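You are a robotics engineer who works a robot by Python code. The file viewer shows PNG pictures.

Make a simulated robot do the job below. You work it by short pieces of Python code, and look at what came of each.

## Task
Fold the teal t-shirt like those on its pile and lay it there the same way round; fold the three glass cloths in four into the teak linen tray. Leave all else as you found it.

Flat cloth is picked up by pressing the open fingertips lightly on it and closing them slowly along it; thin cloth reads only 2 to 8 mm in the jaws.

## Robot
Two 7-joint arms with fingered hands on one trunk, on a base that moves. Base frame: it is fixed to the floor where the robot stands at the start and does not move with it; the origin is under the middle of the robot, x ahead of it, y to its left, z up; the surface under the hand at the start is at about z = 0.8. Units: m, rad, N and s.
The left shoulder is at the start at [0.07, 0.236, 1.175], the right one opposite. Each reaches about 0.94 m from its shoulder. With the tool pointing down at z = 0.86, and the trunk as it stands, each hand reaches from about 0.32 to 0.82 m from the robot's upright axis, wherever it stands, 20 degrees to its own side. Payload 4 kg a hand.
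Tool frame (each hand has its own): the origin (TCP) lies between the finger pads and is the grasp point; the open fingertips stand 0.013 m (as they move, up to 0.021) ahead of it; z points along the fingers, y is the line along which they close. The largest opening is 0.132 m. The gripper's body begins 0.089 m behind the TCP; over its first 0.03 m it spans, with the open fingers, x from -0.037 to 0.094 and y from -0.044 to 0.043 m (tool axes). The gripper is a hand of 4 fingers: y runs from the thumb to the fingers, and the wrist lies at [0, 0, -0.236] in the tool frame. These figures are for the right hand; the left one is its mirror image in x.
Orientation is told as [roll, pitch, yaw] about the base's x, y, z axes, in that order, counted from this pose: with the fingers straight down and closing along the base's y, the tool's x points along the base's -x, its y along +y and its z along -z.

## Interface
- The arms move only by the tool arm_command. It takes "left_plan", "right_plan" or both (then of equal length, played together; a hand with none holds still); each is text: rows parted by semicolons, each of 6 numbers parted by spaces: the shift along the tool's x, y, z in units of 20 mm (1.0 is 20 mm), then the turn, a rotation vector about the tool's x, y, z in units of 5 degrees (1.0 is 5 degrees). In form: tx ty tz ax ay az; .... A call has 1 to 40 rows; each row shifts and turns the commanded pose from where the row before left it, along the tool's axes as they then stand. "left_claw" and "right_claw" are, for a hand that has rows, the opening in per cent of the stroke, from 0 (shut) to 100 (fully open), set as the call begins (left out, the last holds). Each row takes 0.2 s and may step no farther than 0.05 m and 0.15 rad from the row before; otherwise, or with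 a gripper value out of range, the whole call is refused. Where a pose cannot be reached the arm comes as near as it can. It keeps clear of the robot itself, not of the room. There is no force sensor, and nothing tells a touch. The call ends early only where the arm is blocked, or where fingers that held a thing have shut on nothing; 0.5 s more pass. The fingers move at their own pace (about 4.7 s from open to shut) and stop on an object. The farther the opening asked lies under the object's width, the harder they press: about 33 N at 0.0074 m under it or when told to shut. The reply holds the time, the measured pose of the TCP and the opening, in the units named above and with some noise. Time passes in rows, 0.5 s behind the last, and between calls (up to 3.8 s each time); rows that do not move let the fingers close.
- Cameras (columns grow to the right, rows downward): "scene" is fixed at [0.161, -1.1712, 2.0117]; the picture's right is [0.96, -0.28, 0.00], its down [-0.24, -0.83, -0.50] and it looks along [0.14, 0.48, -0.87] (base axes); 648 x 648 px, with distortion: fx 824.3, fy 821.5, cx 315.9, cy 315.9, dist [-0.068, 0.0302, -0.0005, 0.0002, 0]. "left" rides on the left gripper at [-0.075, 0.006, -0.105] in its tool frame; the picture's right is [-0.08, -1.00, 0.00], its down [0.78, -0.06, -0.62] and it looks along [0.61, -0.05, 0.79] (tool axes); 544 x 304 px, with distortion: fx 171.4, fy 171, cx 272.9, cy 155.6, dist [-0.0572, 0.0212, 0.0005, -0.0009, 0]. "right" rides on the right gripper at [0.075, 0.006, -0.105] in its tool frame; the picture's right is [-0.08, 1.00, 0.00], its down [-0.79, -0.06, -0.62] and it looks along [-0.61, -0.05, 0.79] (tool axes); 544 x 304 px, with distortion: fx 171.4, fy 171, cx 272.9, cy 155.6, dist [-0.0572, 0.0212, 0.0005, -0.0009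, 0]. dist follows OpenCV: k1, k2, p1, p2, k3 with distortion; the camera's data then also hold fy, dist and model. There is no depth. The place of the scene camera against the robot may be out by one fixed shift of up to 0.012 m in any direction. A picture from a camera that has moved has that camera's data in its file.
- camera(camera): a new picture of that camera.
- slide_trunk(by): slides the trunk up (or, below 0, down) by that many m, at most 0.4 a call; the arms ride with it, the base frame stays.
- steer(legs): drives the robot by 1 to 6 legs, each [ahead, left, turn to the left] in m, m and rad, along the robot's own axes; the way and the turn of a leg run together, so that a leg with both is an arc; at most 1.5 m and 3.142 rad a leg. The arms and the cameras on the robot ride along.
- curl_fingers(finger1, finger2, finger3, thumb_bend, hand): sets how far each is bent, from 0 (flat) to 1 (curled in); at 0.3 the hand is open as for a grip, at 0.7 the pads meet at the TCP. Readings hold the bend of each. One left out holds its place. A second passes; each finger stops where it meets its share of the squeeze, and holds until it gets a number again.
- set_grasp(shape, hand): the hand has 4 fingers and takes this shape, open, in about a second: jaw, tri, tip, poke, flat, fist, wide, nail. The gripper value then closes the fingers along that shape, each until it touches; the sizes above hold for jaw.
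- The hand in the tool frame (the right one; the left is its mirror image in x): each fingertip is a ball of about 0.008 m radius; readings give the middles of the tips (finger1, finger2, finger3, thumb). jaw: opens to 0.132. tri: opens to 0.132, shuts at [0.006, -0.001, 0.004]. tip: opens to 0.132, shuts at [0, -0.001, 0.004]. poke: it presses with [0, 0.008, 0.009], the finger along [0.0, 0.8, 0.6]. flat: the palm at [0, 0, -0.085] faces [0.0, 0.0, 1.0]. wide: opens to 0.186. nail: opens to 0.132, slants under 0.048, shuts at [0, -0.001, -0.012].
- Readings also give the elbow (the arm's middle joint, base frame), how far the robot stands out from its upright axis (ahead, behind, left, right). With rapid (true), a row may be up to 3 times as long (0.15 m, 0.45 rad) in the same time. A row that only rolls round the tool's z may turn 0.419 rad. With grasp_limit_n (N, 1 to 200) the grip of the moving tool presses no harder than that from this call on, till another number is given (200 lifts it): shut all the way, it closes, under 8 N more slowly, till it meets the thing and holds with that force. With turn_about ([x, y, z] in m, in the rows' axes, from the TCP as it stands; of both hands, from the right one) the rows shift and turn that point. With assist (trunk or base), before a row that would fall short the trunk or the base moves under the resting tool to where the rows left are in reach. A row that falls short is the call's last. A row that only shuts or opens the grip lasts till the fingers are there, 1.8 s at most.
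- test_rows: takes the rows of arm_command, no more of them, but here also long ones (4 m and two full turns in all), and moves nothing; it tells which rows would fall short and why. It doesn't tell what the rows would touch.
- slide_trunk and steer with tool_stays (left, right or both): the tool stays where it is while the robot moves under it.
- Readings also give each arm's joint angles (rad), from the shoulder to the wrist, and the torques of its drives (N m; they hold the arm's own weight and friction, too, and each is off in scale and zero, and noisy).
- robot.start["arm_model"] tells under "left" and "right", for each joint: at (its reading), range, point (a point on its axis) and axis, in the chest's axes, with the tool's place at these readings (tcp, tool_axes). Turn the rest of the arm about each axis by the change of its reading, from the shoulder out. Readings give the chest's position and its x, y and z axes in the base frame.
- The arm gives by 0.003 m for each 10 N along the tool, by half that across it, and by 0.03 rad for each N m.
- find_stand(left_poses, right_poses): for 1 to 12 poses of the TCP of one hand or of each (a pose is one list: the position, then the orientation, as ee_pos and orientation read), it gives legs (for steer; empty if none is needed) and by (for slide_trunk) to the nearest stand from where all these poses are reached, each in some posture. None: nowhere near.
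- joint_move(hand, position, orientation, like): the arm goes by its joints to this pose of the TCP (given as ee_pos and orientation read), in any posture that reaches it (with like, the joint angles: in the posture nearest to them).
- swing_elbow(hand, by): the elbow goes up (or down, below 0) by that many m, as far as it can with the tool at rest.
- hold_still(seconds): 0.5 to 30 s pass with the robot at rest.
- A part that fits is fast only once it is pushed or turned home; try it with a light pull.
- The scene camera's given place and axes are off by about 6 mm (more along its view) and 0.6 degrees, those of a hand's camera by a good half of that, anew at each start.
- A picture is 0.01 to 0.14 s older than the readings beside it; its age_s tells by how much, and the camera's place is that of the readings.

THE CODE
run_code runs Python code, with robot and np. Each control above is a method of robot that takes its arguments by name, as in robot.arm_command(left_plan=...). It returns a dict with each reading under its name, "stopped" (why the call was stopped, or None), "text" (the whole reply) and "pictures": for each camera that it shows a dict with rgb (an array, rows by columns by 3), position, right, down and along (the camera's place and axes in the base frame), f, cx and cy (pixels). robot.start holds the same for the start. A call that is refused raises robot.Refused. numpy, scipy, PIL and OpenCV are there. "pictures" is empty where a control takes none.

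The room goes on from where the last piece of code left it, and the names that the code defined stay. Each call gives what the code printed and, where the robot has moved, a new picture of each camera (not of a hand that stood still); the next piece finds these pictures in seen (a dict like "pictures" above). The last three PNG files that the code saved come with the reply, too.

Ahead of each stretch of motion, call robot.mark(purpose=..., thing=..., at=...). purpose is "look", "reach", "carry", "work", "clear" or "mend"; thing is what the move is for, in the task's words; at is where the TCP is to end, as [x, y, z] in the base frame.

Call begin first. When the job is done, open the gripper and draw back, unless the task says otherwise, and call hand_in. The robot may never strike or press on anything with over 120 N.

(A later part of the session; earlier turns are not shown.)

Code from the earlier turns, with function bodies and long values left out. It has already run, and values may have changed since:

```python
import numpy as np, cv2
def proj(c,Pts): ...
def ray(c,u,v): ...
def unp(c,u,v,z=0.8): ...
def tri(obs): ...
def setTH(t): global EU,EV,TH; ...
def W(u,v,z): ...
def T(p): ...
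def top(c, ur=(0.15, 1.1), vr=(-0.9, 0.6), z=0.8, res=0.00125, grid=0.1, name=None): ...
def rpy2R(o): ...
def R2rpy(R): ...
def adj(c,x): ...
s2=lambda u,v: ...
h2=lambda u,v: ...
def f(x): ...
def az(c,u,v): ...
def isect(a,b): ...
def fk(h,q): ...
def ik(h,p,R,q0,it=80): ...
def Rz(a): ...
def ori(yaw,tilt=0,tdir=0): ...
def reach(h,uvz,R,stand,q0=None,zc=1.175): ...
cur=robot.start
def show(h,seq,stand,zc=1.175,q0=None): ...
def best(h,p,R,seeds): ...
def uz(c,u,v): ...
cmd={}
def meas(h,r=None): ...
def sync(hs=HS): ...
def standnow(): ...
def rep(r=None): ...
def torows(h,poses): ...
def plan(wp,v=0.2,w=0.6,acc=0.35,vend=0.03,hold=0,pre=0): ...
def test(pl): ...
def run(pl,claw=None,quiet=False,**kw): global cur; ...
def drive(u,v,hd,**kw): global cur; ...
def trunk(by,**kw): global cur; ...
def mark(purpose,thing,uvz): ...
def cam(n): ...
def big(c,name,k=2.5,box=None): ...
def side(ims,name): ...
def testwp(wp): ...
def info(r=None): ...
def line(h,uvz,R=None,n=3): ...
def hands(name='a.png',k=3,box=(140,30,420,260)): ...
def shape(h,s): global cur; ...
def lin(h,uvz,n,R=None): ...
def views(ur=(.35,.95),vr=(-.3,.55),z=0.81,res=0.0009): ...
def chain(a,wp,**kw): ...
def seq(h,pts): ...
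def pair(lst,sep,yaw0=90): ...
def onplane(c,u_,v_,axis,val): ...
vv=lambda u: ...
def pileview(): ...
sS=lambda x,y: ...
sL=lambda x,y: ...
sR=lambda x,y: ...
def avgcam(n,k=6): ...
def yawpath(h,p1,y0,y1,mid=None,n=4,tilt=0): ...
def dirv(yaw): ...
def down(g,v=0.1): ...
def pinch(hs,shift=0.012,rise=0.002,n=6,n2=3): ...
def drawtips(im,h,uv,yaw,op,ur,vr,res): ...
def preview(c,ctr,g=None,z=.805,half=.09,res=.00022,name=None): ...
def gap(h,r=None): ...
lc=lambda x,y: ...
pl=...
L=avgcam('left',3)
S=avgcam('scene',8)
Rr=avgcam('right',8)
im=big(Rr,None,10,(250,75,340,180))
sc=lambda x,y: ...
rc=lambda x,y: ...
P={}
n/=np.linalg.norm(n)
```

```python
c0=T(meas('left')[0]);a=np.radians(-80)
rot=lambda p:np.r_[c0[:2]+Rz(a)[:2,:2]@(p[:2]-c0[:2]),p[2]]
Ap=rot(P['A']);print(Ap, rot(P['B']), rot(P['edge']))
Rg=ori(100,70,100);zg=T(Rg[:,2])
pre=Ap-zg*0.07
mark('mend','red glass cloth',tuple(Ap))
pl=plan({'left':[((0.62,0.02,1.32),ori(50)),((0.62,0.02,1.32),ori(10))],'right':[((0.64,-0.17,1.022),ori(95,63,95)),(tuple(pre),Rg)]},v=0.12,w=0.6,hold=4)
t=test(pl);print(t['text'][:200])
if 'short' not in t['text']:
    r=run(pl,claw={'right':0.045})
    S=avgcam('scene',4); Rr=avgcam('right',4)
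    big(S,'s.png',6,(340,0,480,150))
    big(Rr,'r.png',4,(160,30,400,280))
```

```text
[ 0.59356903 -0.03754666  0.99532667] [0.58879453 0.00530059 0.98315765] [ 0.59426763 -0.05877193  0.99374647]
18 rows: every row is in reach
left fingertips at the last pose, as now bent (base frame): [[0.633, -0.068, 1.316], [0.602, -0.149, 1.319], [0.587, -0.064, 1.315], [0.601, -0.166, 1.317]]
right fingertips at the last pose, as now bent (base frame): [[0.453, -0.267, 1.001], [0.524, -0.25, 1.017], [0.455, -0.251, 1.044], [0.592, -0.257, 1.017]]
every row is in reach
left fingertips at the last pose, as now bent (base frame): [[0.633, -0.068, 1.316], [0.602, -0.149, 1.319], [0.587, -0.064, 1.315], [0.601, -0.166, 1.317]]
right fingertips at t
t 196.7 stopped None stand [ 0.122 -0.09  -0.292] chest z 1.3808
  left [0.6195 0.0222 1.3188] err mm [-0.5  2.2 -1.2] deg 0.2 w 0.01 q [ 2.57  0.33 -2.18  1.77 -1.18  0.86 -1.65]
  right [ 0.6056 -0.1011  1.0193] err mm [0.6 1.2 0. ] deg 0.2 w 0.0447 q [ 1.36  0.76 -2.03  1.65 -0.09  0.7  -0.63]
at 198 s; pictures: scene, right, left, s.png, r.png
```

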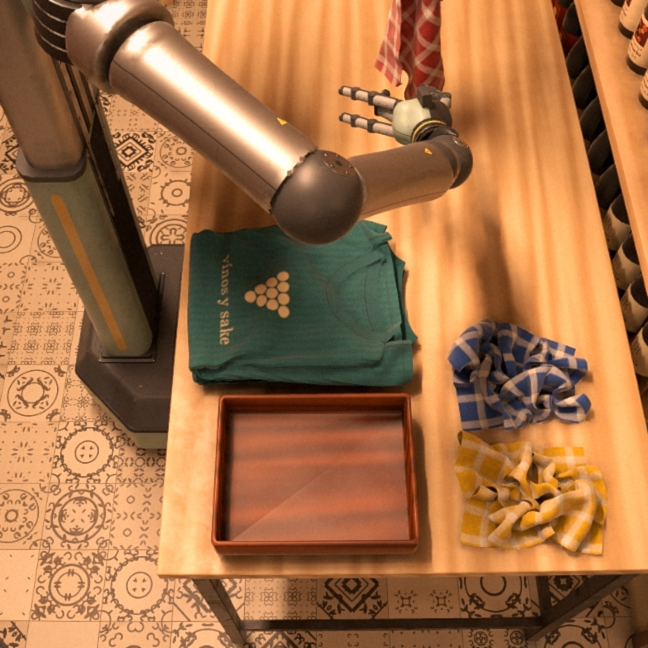

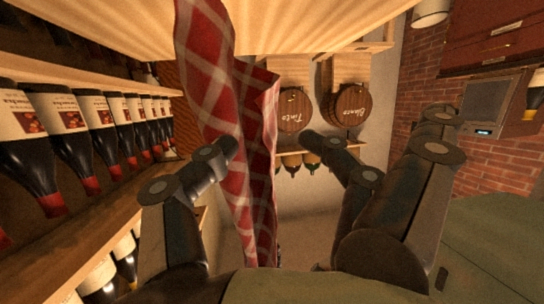

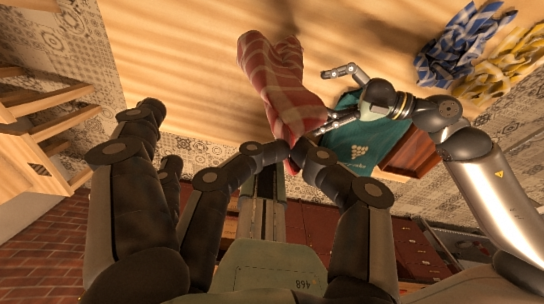

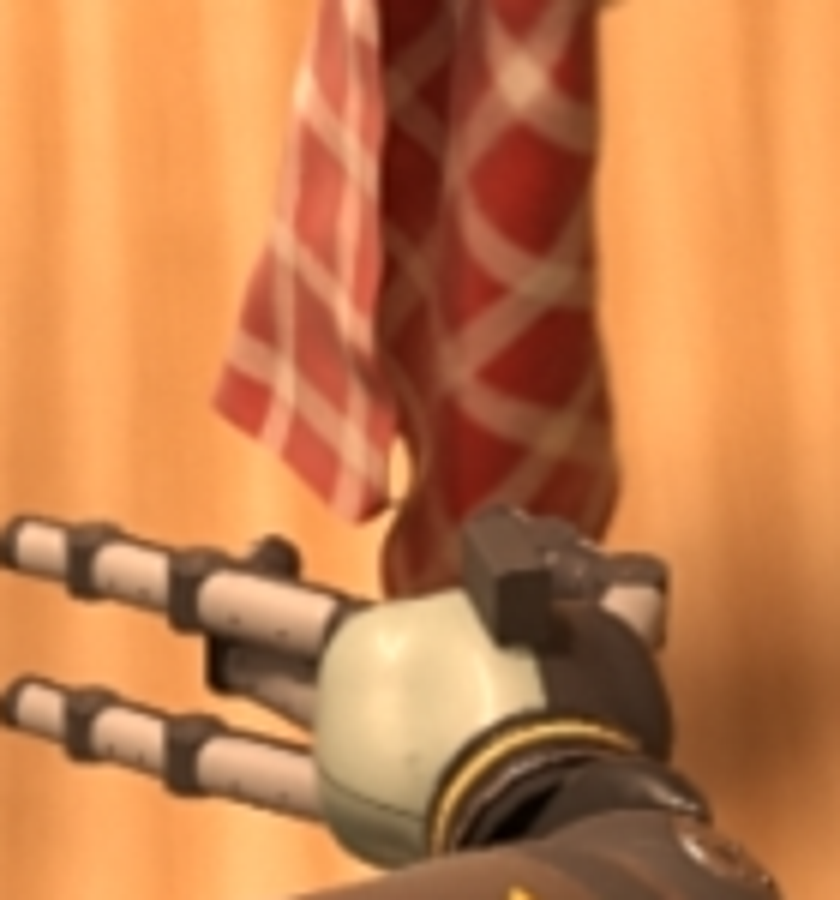

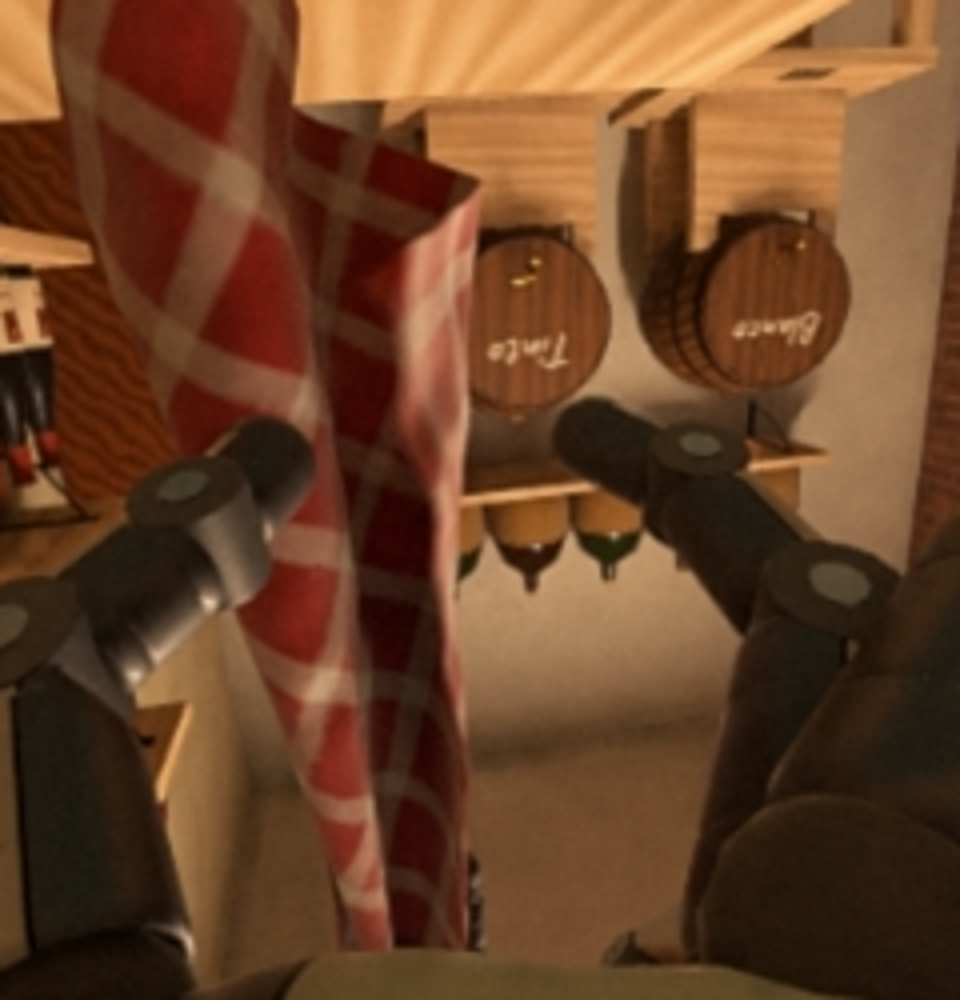

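```python
sc=lambda x,y:(S,340+x/6-.5,y/6-.5); rc=lambda x,y:(Rr,160+x/4-.5,30+y/4-.5)
for nm,p in [('A',Ap),('B',rot(P['B'])),('C',rot(P['C'])),('edge',rot(P['edge'])),('bot',rot(P['bot']))]:
    q=proj(S,W(*p)[None])[0];q2=proj(Rr,W(*p)[None])[0];print(nm,p.round(3),((q+.5-[340,0])*6).round(),((q2+.5-[160,30])*4).round())
for nm,a_,b in [('A',(350,470),(425,315)),('bot',(350,522),(420,238)),('bulge',(455,380),(312,410)),('bulge2',(555,435),(170,360)),('bulge3',(548,280),(255,545))]:
    p,res=tri([sc(*a_),rc(*b)]);print(nm,T(p).round(4),np.round(res[0],4))
for b in [(425,315),(400,345),(410,245),(312,410),(295,200),(300,300)]:
    print(b,[onplane(*rc(*b),1,v_).round(3) for v_ in (-0.06,-0.04,-0.02)])
print(np.array(cur['right_fingertips']))
```

```text
A [ 0.594 -0.038  0.995] [334. 461.] [461. 323.]
B [0.589 0.005 0.983] [306. 387.] [452. 277.]
C [ 0.588 -0.028  1.04 ] [323. 319.] [485. 471.]
edge [ 0.594 -0.059  0.994] [341. 519.] [471. 320.]
bot [ 0.588 -0.042  0.972] [309. 531.] [479. 229.]
A [ 0.6006 -0.0373  0.9921] 0.0024
bot [ 0.6012 -0.0387  0.973 ] 0.0016
bulge [ 0.6314 -0.0275  1.0161] 0.0047
bulge2 [ 0.6632 -0.0339  0.999 ] 0.007
bulge3 [ 0.653  -0.0296  1.0538] 0.0045
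(425, 315) [array([ 0.605, -0.06 ,  0.992]), array([ 0.603, -0.04 ,  0.993]), array([ 0.601, -0.02 ,  0.993])]
(400, 345) [array([ 0.612, -0.06 ,  0.998]), array([ 0.61, -0.04,  1.  ]), array([ 0.609, -0.02 ,  1.001])]
(410, 245) [array([ 0.607, -0.06 ,  0.976]), array([ 0.606, -0.04 ,  0.975]), array([ 0.604, -0.02 ,  0.974])]
(312, 410) [array([ 0.634, -0.06 ,  1.011]), array([ 0.635, -0.04 ,  1.015]), array([ 0.637, -0.02 ,  1.018])]
(295, 200) [array([ 0.632, -0.06 ,  0.965]), array([ 0.633, -0.04 ,  0.963]), array([ 0.634, -0.02 ,  0.96 ])]
(300, 300) [array([ 0.633, -0.06 ,  0.986]), array([ 0.635, -0.04 ,  0.986]), array([ 0.636, -0.02 ,  0.986])]
[[ 0.0229  0.103  -0.0124]
 [-0.0009  0.0301  0.0047]
 [-0.023   0.1014 -0.0107]
 [ 0.0007 -0.0318  0.003 ]]
at 198 s; pictures: none, as the robot has not moved
```

```python
tg=(0.600,-0.043,0.996)
mark('mend','red glass cloth',tg)
pl=plan({'right':[((0.602,-0.08,1.008),Rg),(tg,Rg)]},v=0.06,vend=0.02,pre=2)
r=run(pl,claw={'right':0.028})
Rr=cam('right');a1=big(Rr,None,4,(190,60,350,230))
r=run({'right':[cmd['right']]*5},claw={'right':0})
Rr=cam('right');a2=big(Rr,None,4,(190,60,350,230))
side([a1,a2],'a.png');print(cur['right_bend'],gap('right'))
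```

```text
t 200.6 stopped None stand [ 0.122 -0.09  -0.292] chest z 1.3816
  left [0.6194 0.0222 1.3188] err mm [-0.6  2.2 -1.2] deg 0.3 w 0.01 q [ 2.56  0.33 -2.18  1.77 -1.18  0.86 -1.64]
  right [ 0.6    -0.0414  0.9958] err mm [-0.   1.6 -0.2] deg 0.2 w 0.0283 q [ 1.3   0.62 -2.02  1.59 -0.04  0.61 -0.6 ]
t 203.3 stopped None stand [ 0.122 -0.09  -0.292] chest z 1.3816
  left [0.6196 0.0223 1.3188] err mm [-0.4  2.3 -1.2] deg 0.2 w 0.01 q [ 2.56  0.33 -2.18  1.77 -1.18  0.86 -1.65]
  right [ 0.6    -0.0415  0.9958] err mm [-0.   1.5 -0.2] deg 0.3 w 0.0 q [ 1.3   0.62 -2.02  1.59 -0.04  0.61 -0.6 ]
[0.14, 0.7, 0.13, 0.7] 0.016886088949191285
at 203 s; pictures: scene, right, a.png
```

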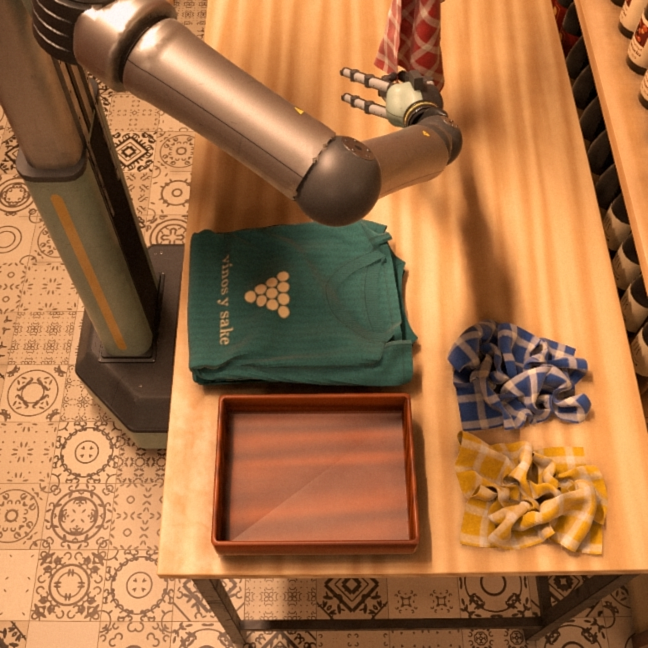

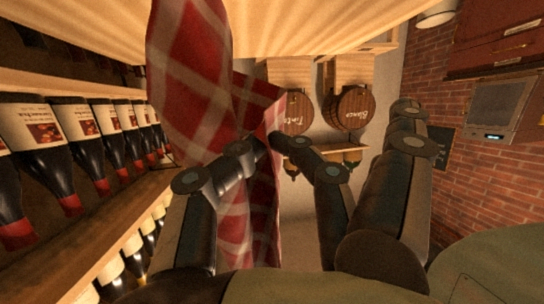

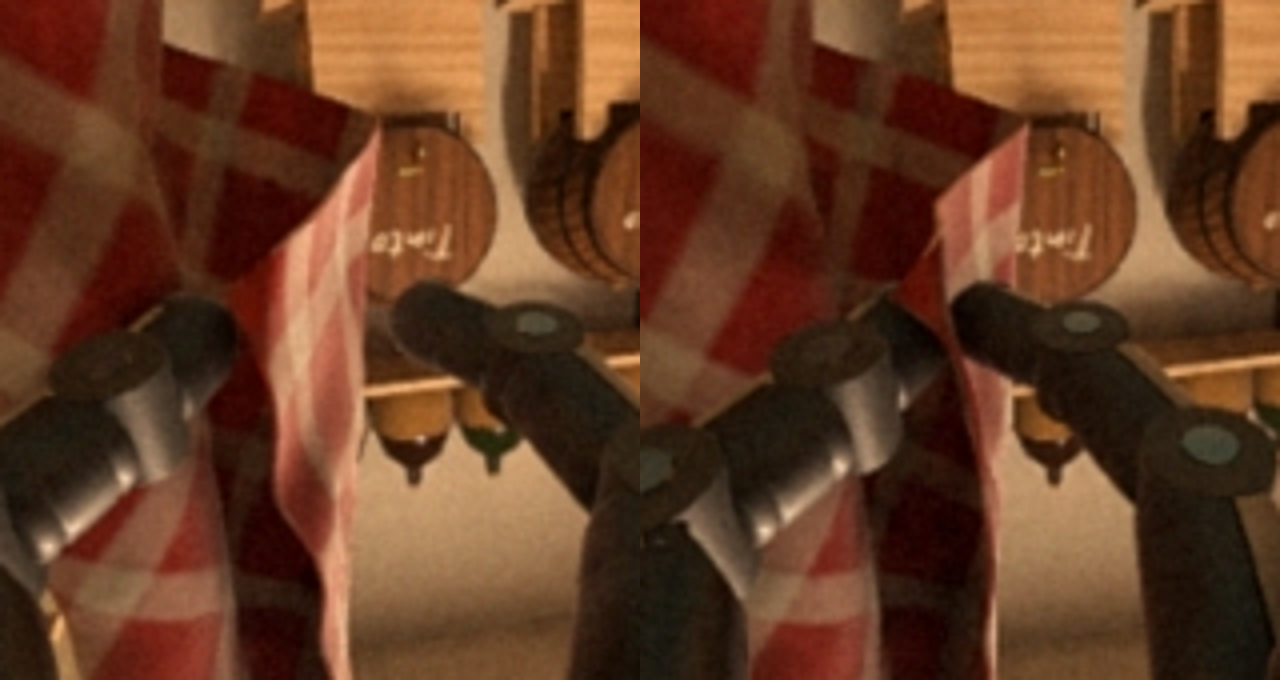

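```python
def pinchpt(h,r=None):
    t=np.array((r or cur)[h+'_fingertips']);return (t[1]+t[3])/2
def tcp_for(h,pp,R,off=None):
    off=pinchpt(h) if off is None else off
    return tuple(np.array(pp)-T(R@off))
def spread(mid1,d1,oL,oR,n=6,dip=0.015):
    "oL,oR: functions s->R ; mid1,d1: final middle and left-minus-right vector of the pinch points"
    pL=T(cmd['left'][0]+cmd['left'][1]@pinchpt('left'));pR=T(cmd['right'][0]+cmd['right'][1]@pinchpt('right'))
    m0=(pL+pR)/2;d0=pL-pR;L0=np.linalg.norm(d0);d1=np.array(d1,float);L1=np.linalg.norm(d1)
    om=np.arccos(d0@d1/L0/L1);wp={'left':[],'right':[]}
    for s in np.linspace(0,1,n+1)[1:]:
        e=(np.sin((1-s)*om)*d0/L0+np.sin(s*om)*d1/L1)/np.sin(om);Ls=L0+(L1-L0)*min(1,2*s)-dip*np.sin(np.pi*s)
        m=m0+(np.array(mid1)-m0)*s
        wp['left'].append((tcp_for('left',m+e*Ls/2,oL(s)),oL(s)));wp['right'].append((tcp_for('right',m-e*Ls/2,oR(s)),oR(s)))
    print('start sep',L0)
    return wp
wp=spread((0.63,0.0,1.14),(0,0.312,0),lambda s:ori(10+80*s),lambda s:ori(100-10*s,70*(1-s),100-10*s))
mark('carry','red glass cloth',wp['right'][-1][0])
pl=plan(wp,v=0.12,w=0.5,hold=3)
t=test(pl);print(t['text'][:100])
if 'short' not in t['text']:
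    r=run(pl)
    S=avgcam('scene',4);big(S,'s.png',4,(300,0,540,200));hands()
```

```text
start sep 0.3294113147316796
19 rows: every row is in reach
left fingertips at the last pose, as now bent (base frame): [[0.566, 0.031, 1.136], [0.641, -0.014, 1.139], [0.554, -0.014, 1.135], [0.657, -0.018, 1.137]]
right fingertips at the last pose, as now bent (base frame): [[0.473, -0.314, 1.147], [0.558, -0.313, 1.139], [0.485, -0.269, 1.147], [0.574, -0.318, 1.141]]
every row is in reach
left fingertips at the last pose, as now bent (base frame): [[0.566, 0.031, 1.
t 208.3 stopped None stand [ 0.122 -0.09  -0.292] chest z 1.3806
  left [0.6156 0.1565 1.139 ] err mm [ 0.   0.7 -1.3] deg 0.3 w 0.01 q [ 2.26  0.73 -2.27  2.   -1.18  0.36 -0.4 ]
  right [ 0.6278 -0.1548  1.1456] err mm [-0.2  1.1 -0.8] deg 0.3 w 0.0 q [ 2.15  0.28 -2.09  1.82 -1.11  0.45 -0.07]
at 209 s; pictures: scene, right, left, s.png, a.png
```

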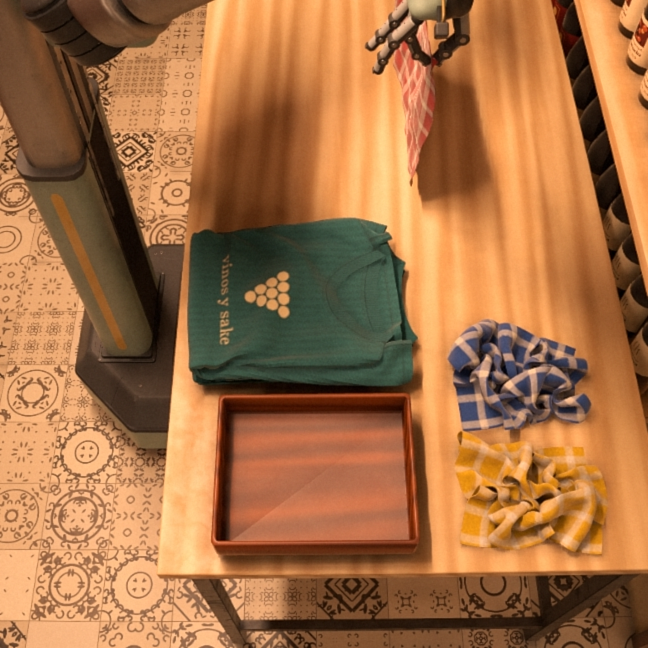

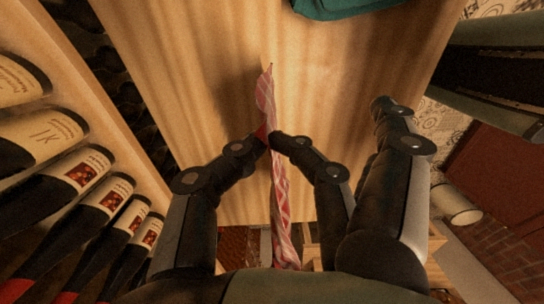

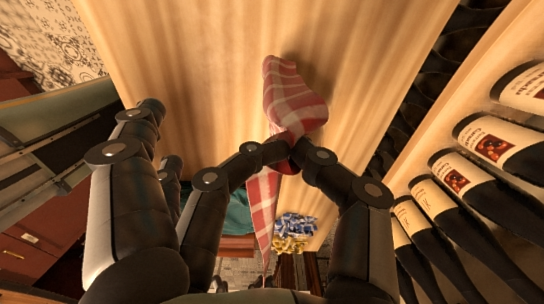

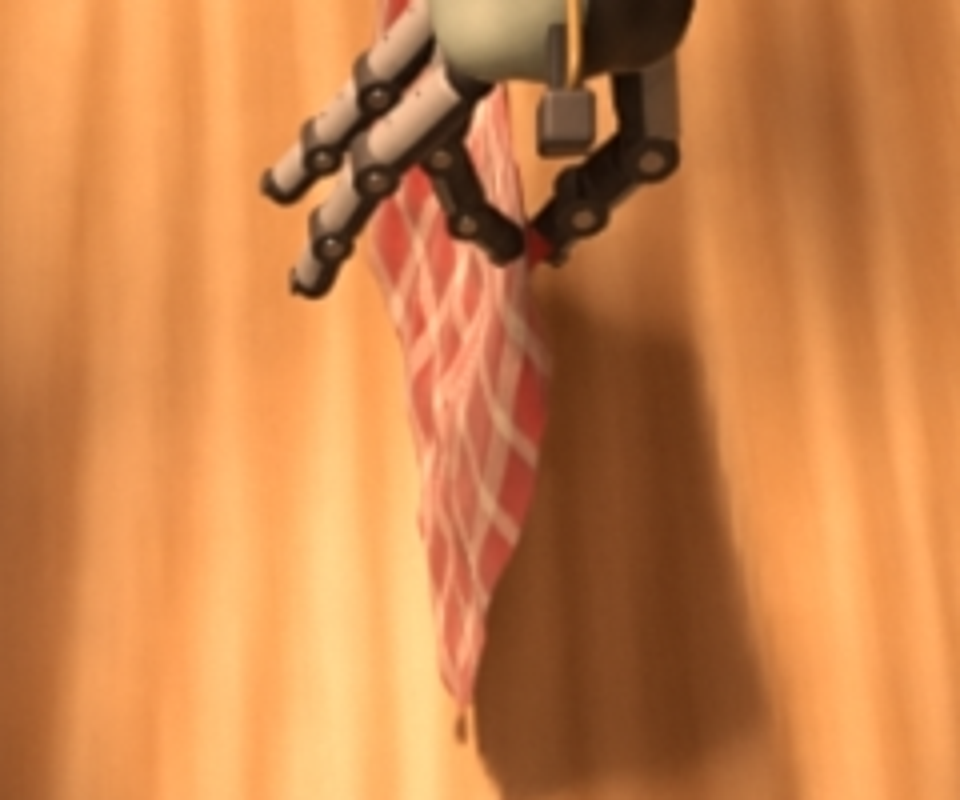

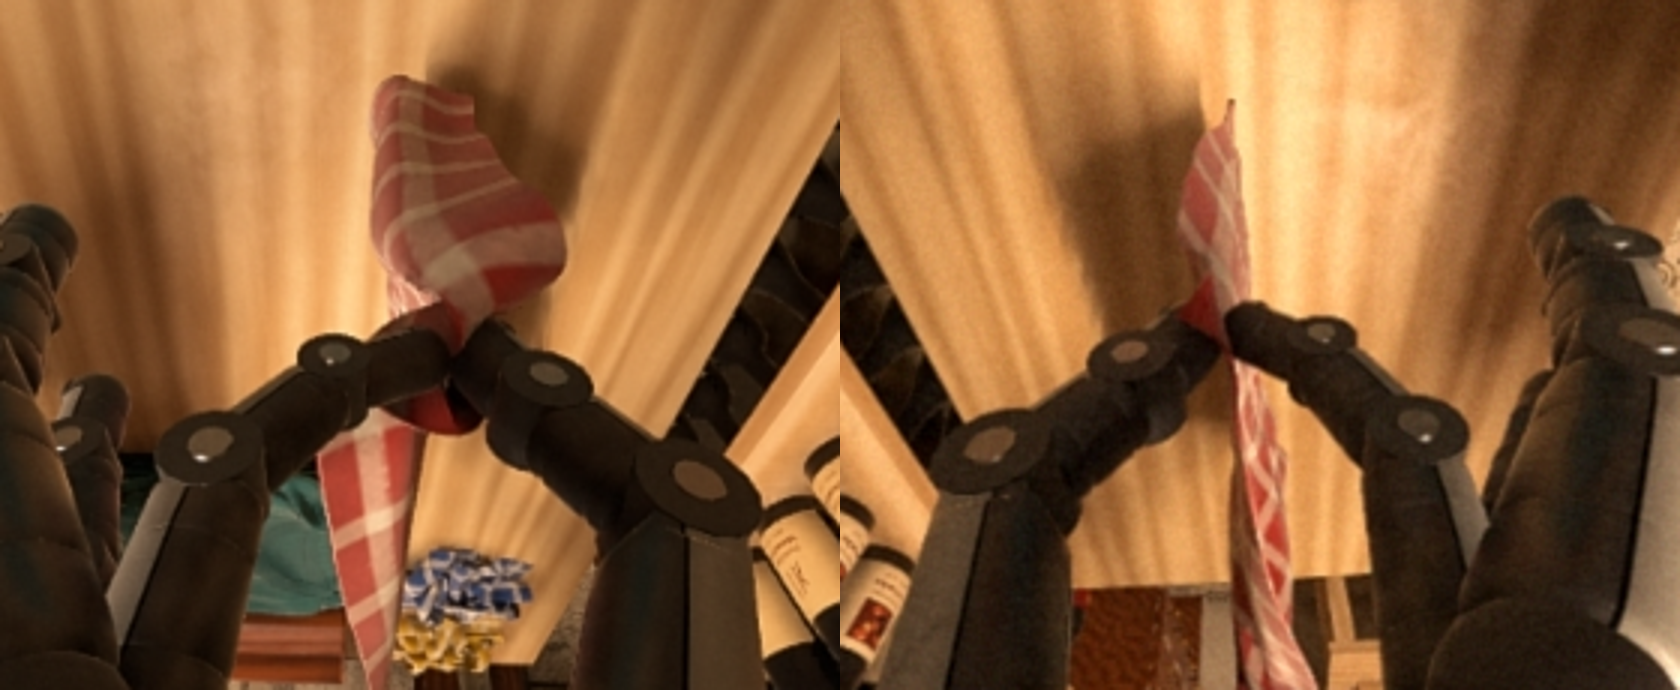

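```python
S=avgcam('scene',6);L=avgcam('left',6);Rr=avgcam('right',6)
p,res=tri([(S,415.0,185.0),(Rr,270.2,63.0)]);print(T(p),res)
side([big(L,None,6,(225,45,340,200)),big(Rr,None,6,(235,55,310,210))],'a.png')
side([big(L,None,7,(235,150,310,285)),big(Rr,None,7,(245,150,320,285))],'b.png')
for z in (0.87,0.885,0.90): print(z,T(unp(L,297,62,z)),T(unp(L,273,55,z)))
```

```text
[ 0.63211457 -0.16623153  0.86000822] [np.float64(0.0007092820932381856), np.float64(0.0007092820932381993)]
0.87 [0.66176433 0.1758448  0.87      ] [0.61386261 0.18440662 0.87      ]
0.885 [0.65968612 0.1780952  0.885     ] [0.6137061  0.18631354 0.885     ]
0.9 [0.6576079 0.1803456 0.9      ] [0.61354959 0.18822046 0.9       ]
at 215 s; pictures: a.png, b.png
```

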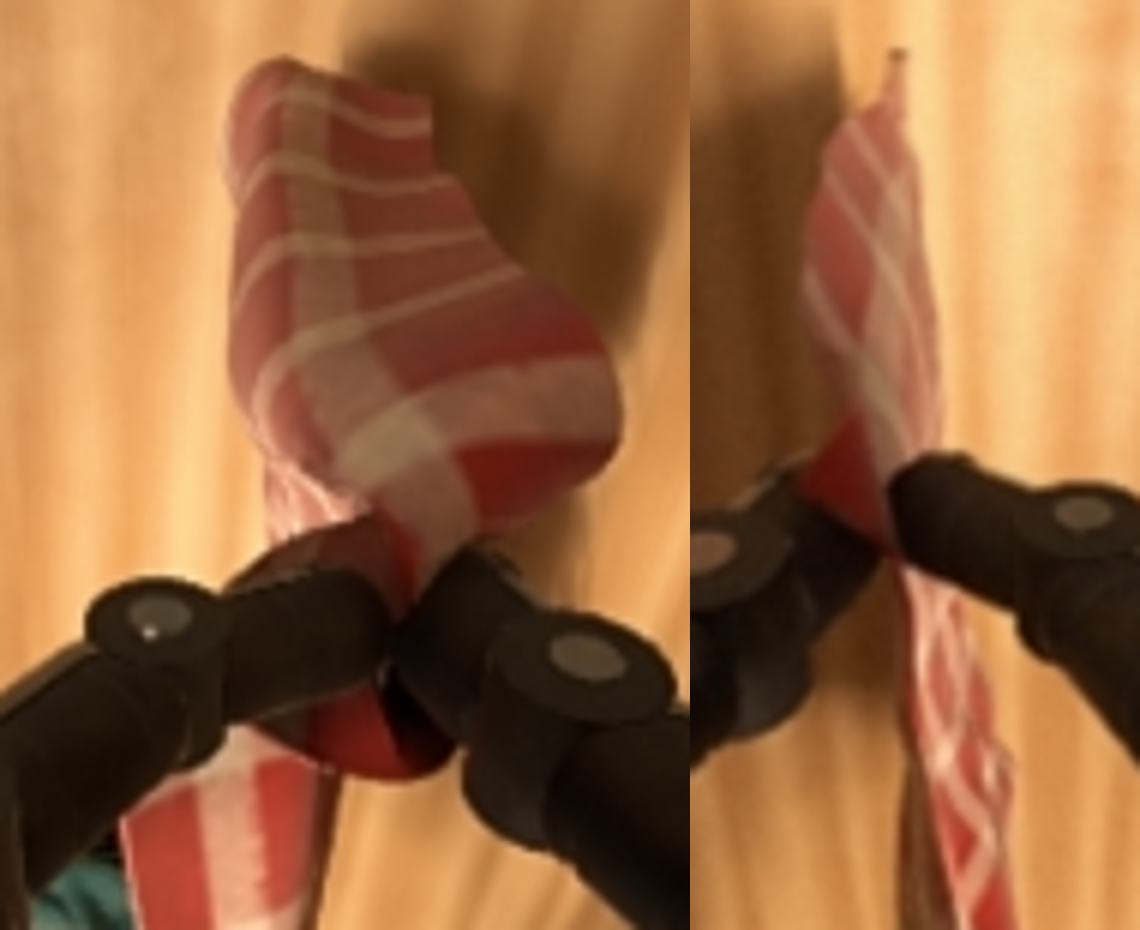

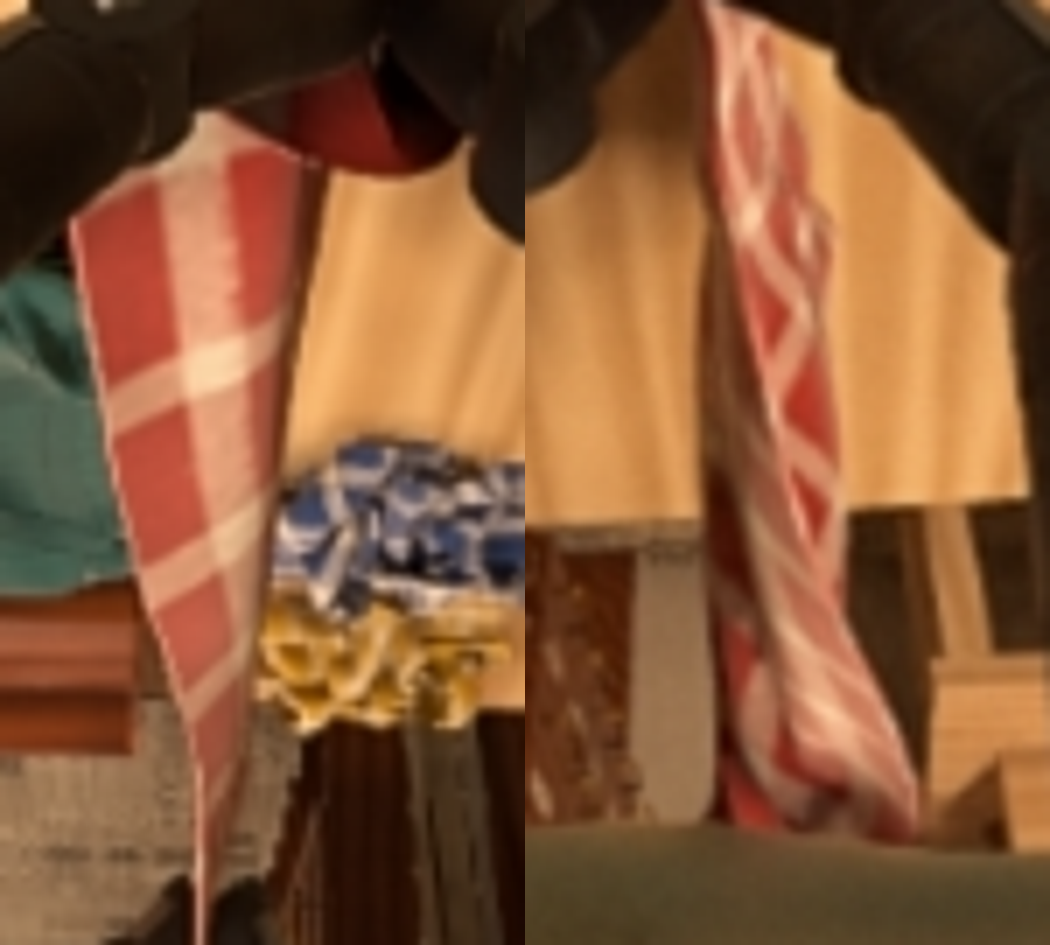

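```python
def wpp(d):
    "d: {hand:[(pinch point uvz,R)]} -> TCP waypoints"
    return {h:[(tcp_for(h,p,R),R) for p,R in d[h]] for h in d}
wp=wpp({'left':[((0.65,0.175,1.056),ori(130))],'right':[((0.65,-0.138,1.098),ori(90))]})
mark('work','red glass cloth',wp['right'][-1][0])
pl=plan(wp,v=0.12,hold=2)
t=test(pl);print(t['text'][:30])
if 'short' not in t['text']:
    r=run(pl)
    S=avgcam('scene',4);big(S,'s.png',4,(300,0,540,220));hands()
```

```text
10 rows: every row is in reach
left fingertips at the last pose, as now bent (base frame): [[0.58, -0.021, 1.052], [0.666, -0.006, 1.055], [0.599, -0.062, 1.051], [0.681, 0.001, 1.053]]
right fingertips at the last pose, as now bent (base frame): [[0.507, -0.304, 1.101], [0.582, -0.301, 1.097], [0.51, -0.258, 1.104], [0.598, -0.306, 1.099]]
every row is in reach
left fin
t 217.2 stopped None stand [ 0.122 -0.09  -0.292] chest z 1.3821
  left [0.6387 0.1662 1.0553] err mm [-0.4  0.6 -1.1] deg 0.2 w 0.01 q [ 1.98  0.74 -2.19  1.87 -1.17  0.18  0.2 ]
  right [ 0.6475 -0.1366  1.1037] err mm [-0.4  1.3 -0.7] deg 0.3 w 0.0 q [ 2.05  0.2  -2.12  1.71 -1.07  0.4  -0.09]
at 218 s; pictures: scene, right, left, s.png, a.png
```

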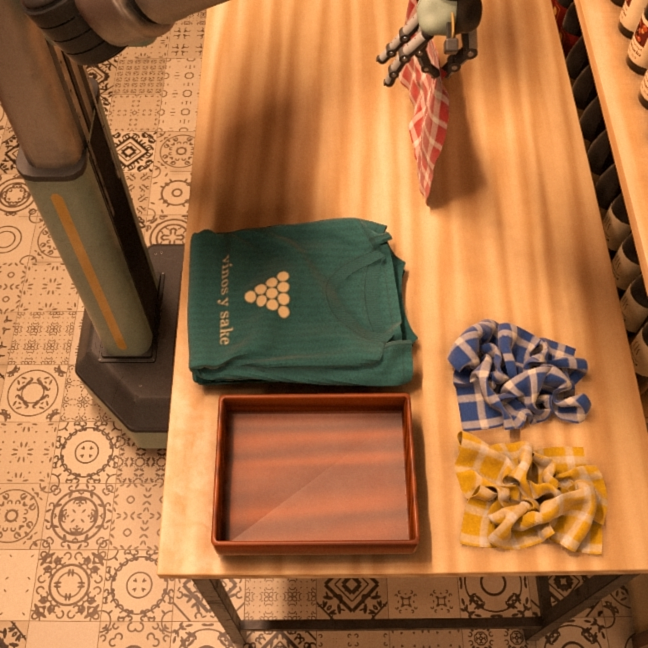

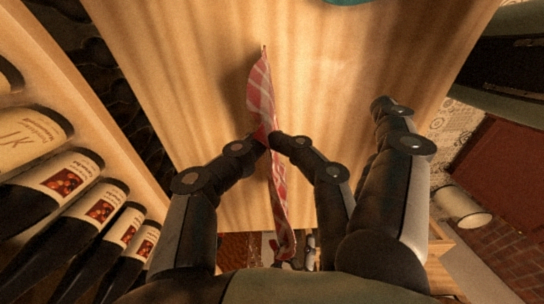

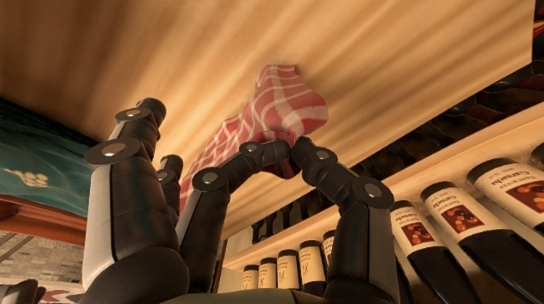

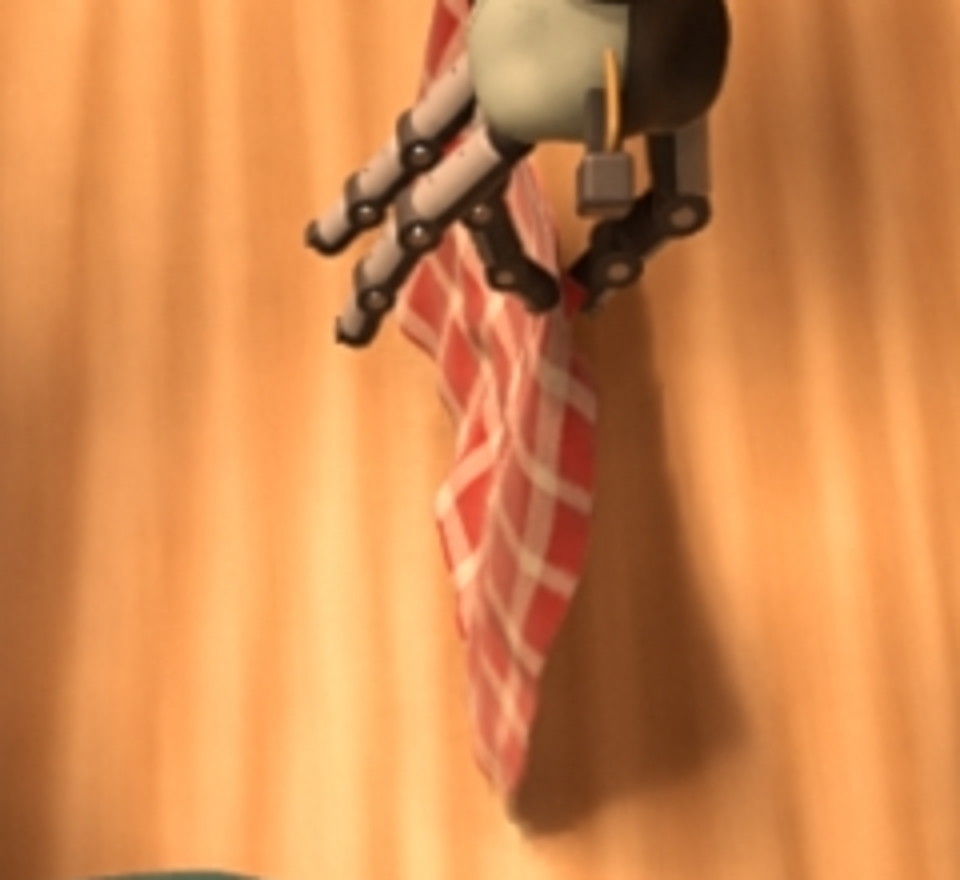

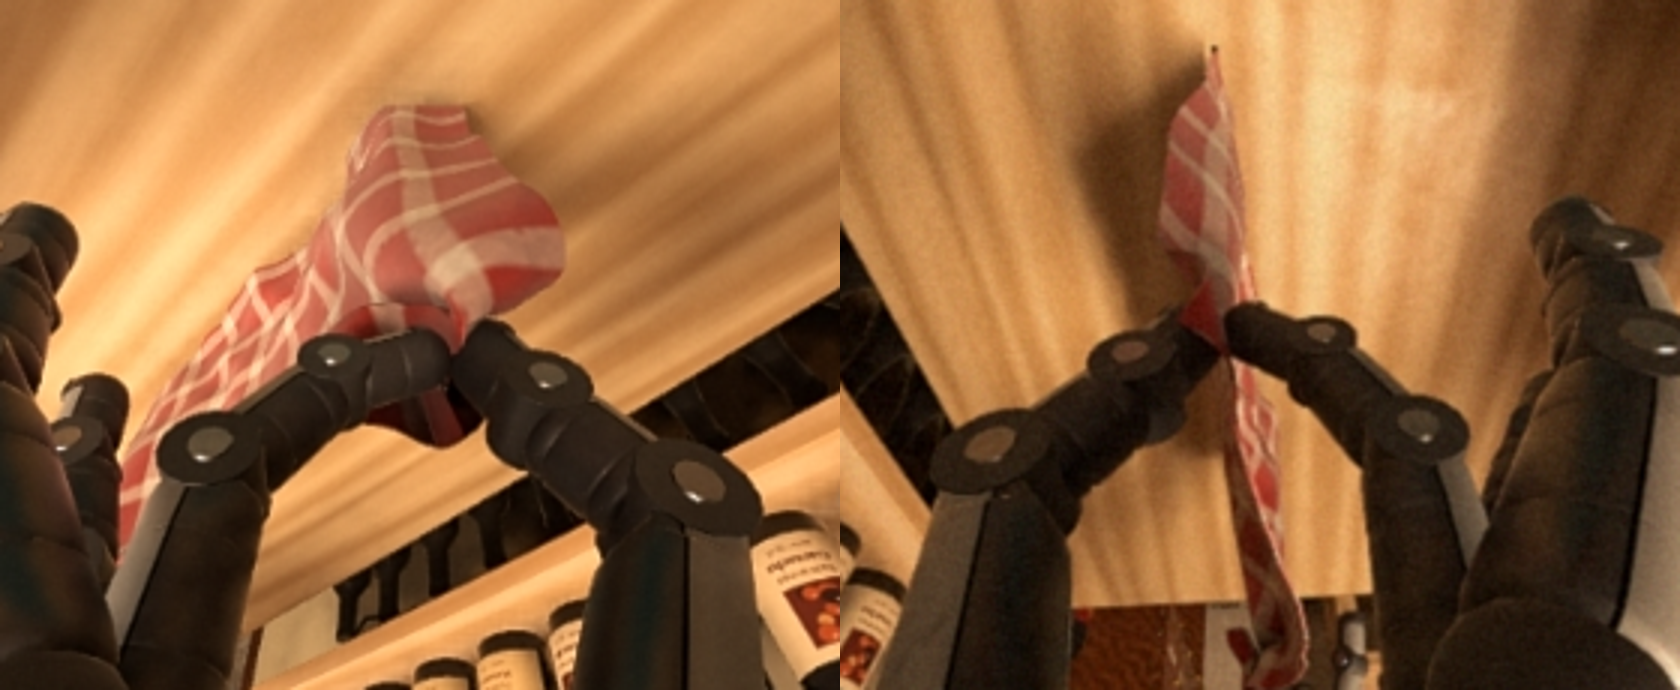

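```python
S=avgcam('scene',6);L=avgcam('left',6);Rr=avgcam('right',6)
big(L,'l.png',6,(170,50,340,220))
big(S,'s.png',8,(385,60,475,215))
p,res=tri([(S,427.6,203.5),(Rr,264.3,45)]);print(T(p),res)
for z in (0.805,0.82,0.84): print(z,[T(unp(L,*q,z)).round(3) for q in [(295,66),(269,65),(256,80),(241,112),(224,120),(200,155)]])
```

```text
[ 0.65839697 -0.18162319  0.82597864] [np.float64(0.002124909120617064), np.float64(0.002124909120617264)]
0.805 [array([0.66 , 0.204, 0.805]), array([0.624, 0.171, 0.805]), array([0.625, 0.133, 0.805]), array([0.645, 0.059, 0.805]), array([0.63 , 0.017, 0.805]), array([ 0.642, -0.113,  0.805])]
0.82 [array([0.657, 0.205, 0.82 ]), array([0.623, 0.173, 0.82 ]), array([0.623, 0.137, 0.82 ]), array([0.643, 0.066, 0.82 ]), array([0.628, 0.025, 0.82 ]), array([ 0.64 , -0.099,  0.82 ])]
0.84 [array([0.653, 0.206, 0.84 ]), array([0.621, 0.176, 0.84 ]), array([0.621, 0.142, 0.84 ]), array([0.64 , 0.075, 0.84 ]), array([0.625, 0.037, 0.84 ]), array([ 0.637, -0.08 ,  0.84 ])]
at 224 s; pictures: l.png, s.png
```

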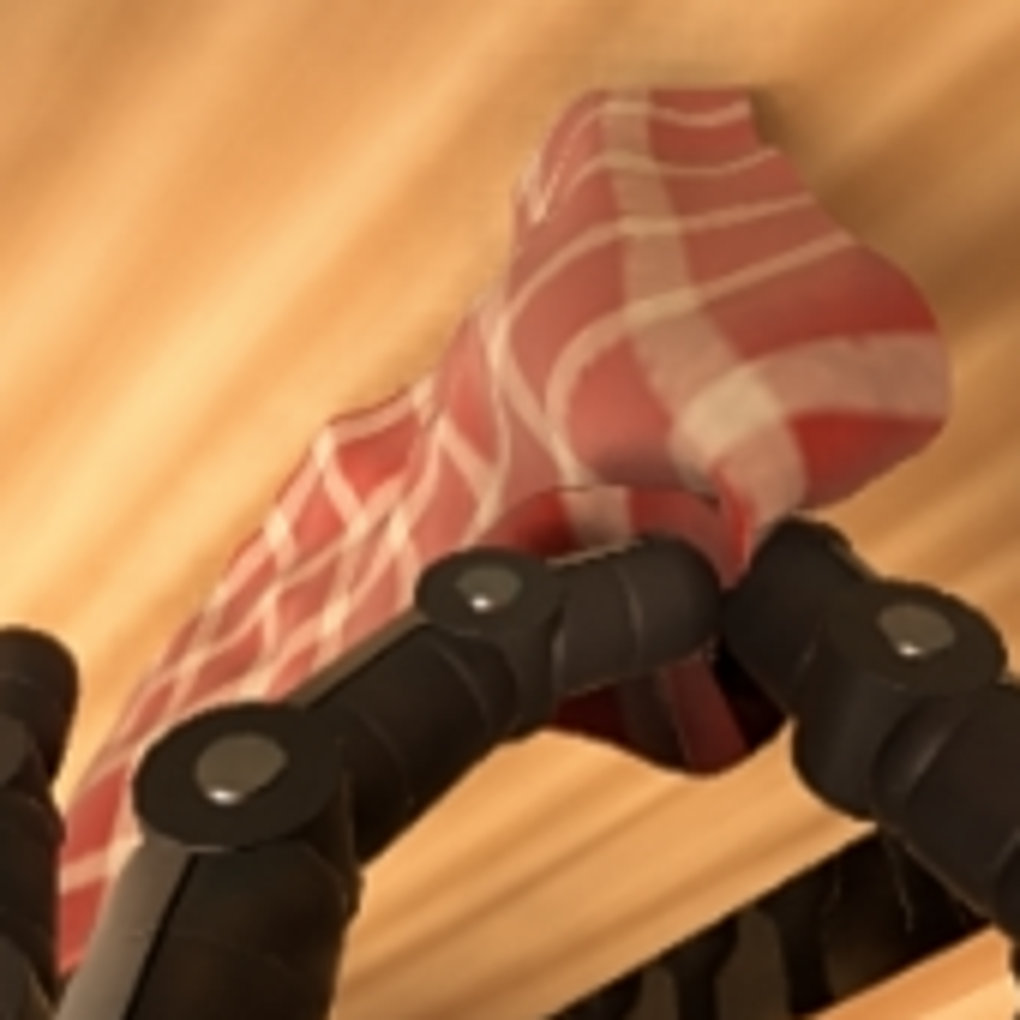

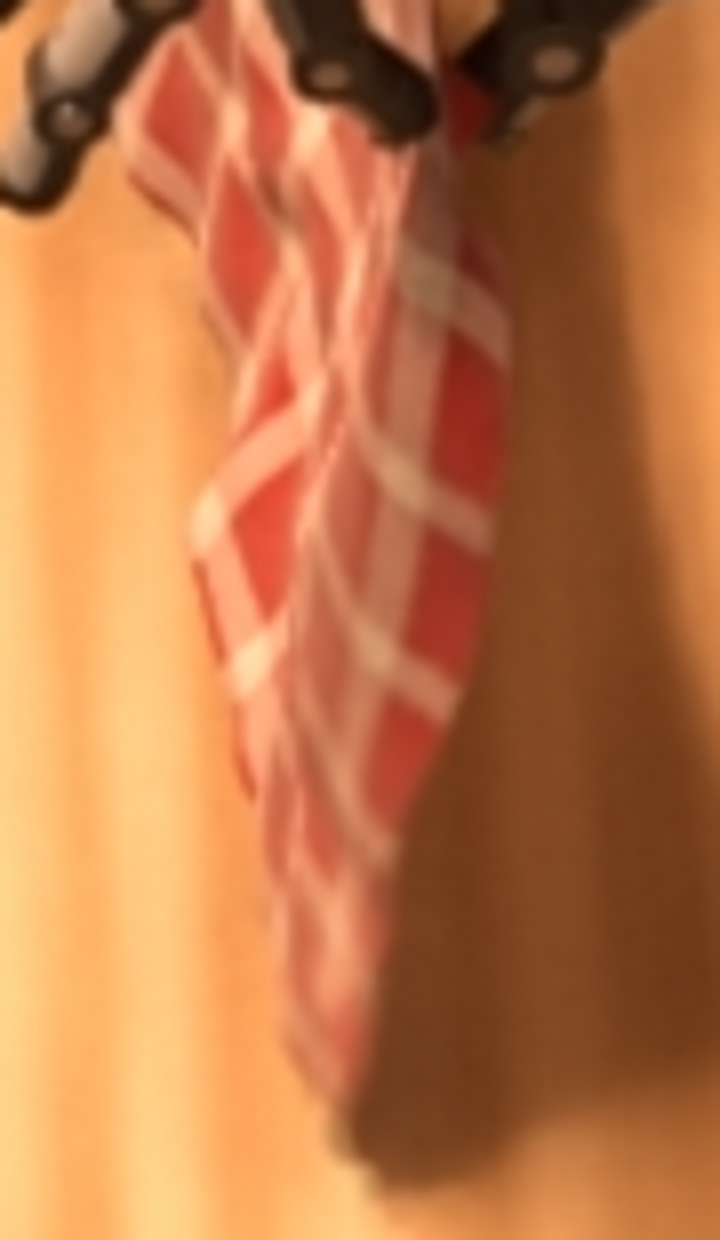

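```python
path=[(0.61,1.10),(0.57,1.072),(0.51,1.005),(0.46,0.945)]
wp=wpp({'left':[((u,0.177,z-0.04),ori(130)) for u,z in path],'right':[((u,-0.138,z),ori(90)) for u,z in path]})
mark('work','red glass cloth',wp['right'][-1][0])
pl=plan(wp,v=0.10,hold=1)
t=test(pl);print(t['text'][:30])
if 'short' not in t['text']:
    r=run(pl)
    views(ur=(.35,.8),vr=(-.25,.32),z=0.805,res=0.0007)
```

```text
15 rows: every row is in reach
left fingertips at the last pose, as now bent (base frame): [[0.397, 0.031, 0.9], [0.483, 0.045, 0.904], [0.416, -0.011, 0.9], [0.499, 0.052, 0.902]]
right fingertips at the last pose, as now bent (base frame): [[0.324, -0.254, 0.947], [0.399, -0.251, 0.943], [0.327, -0.208, 0.95], [0.415, -0.256, 0.946]]
every row is in reach
left fin
t 227.1 stopped None stand [ 0.122 -0.09  -0.292] chest z 1.3806
  left [0.449  0.1679 0.9037] err mm [-0.1  0.3 -1.6] deg 0.3 w 0.01 q [ 1.52  0.97 -2.18  2.26 -1.05 -0.43  0.32]
  right [ 0.4574 -0.1365  0.9504] err mm [-0.5  1.4 -0.9] deg 0.3 w 0.0 q [ 1.76  0.14 -2.2   2.17 -0.96 -0.16  0.35]
at 227 s; pictures: scene, right, left, a.png, b.png, c.png
```

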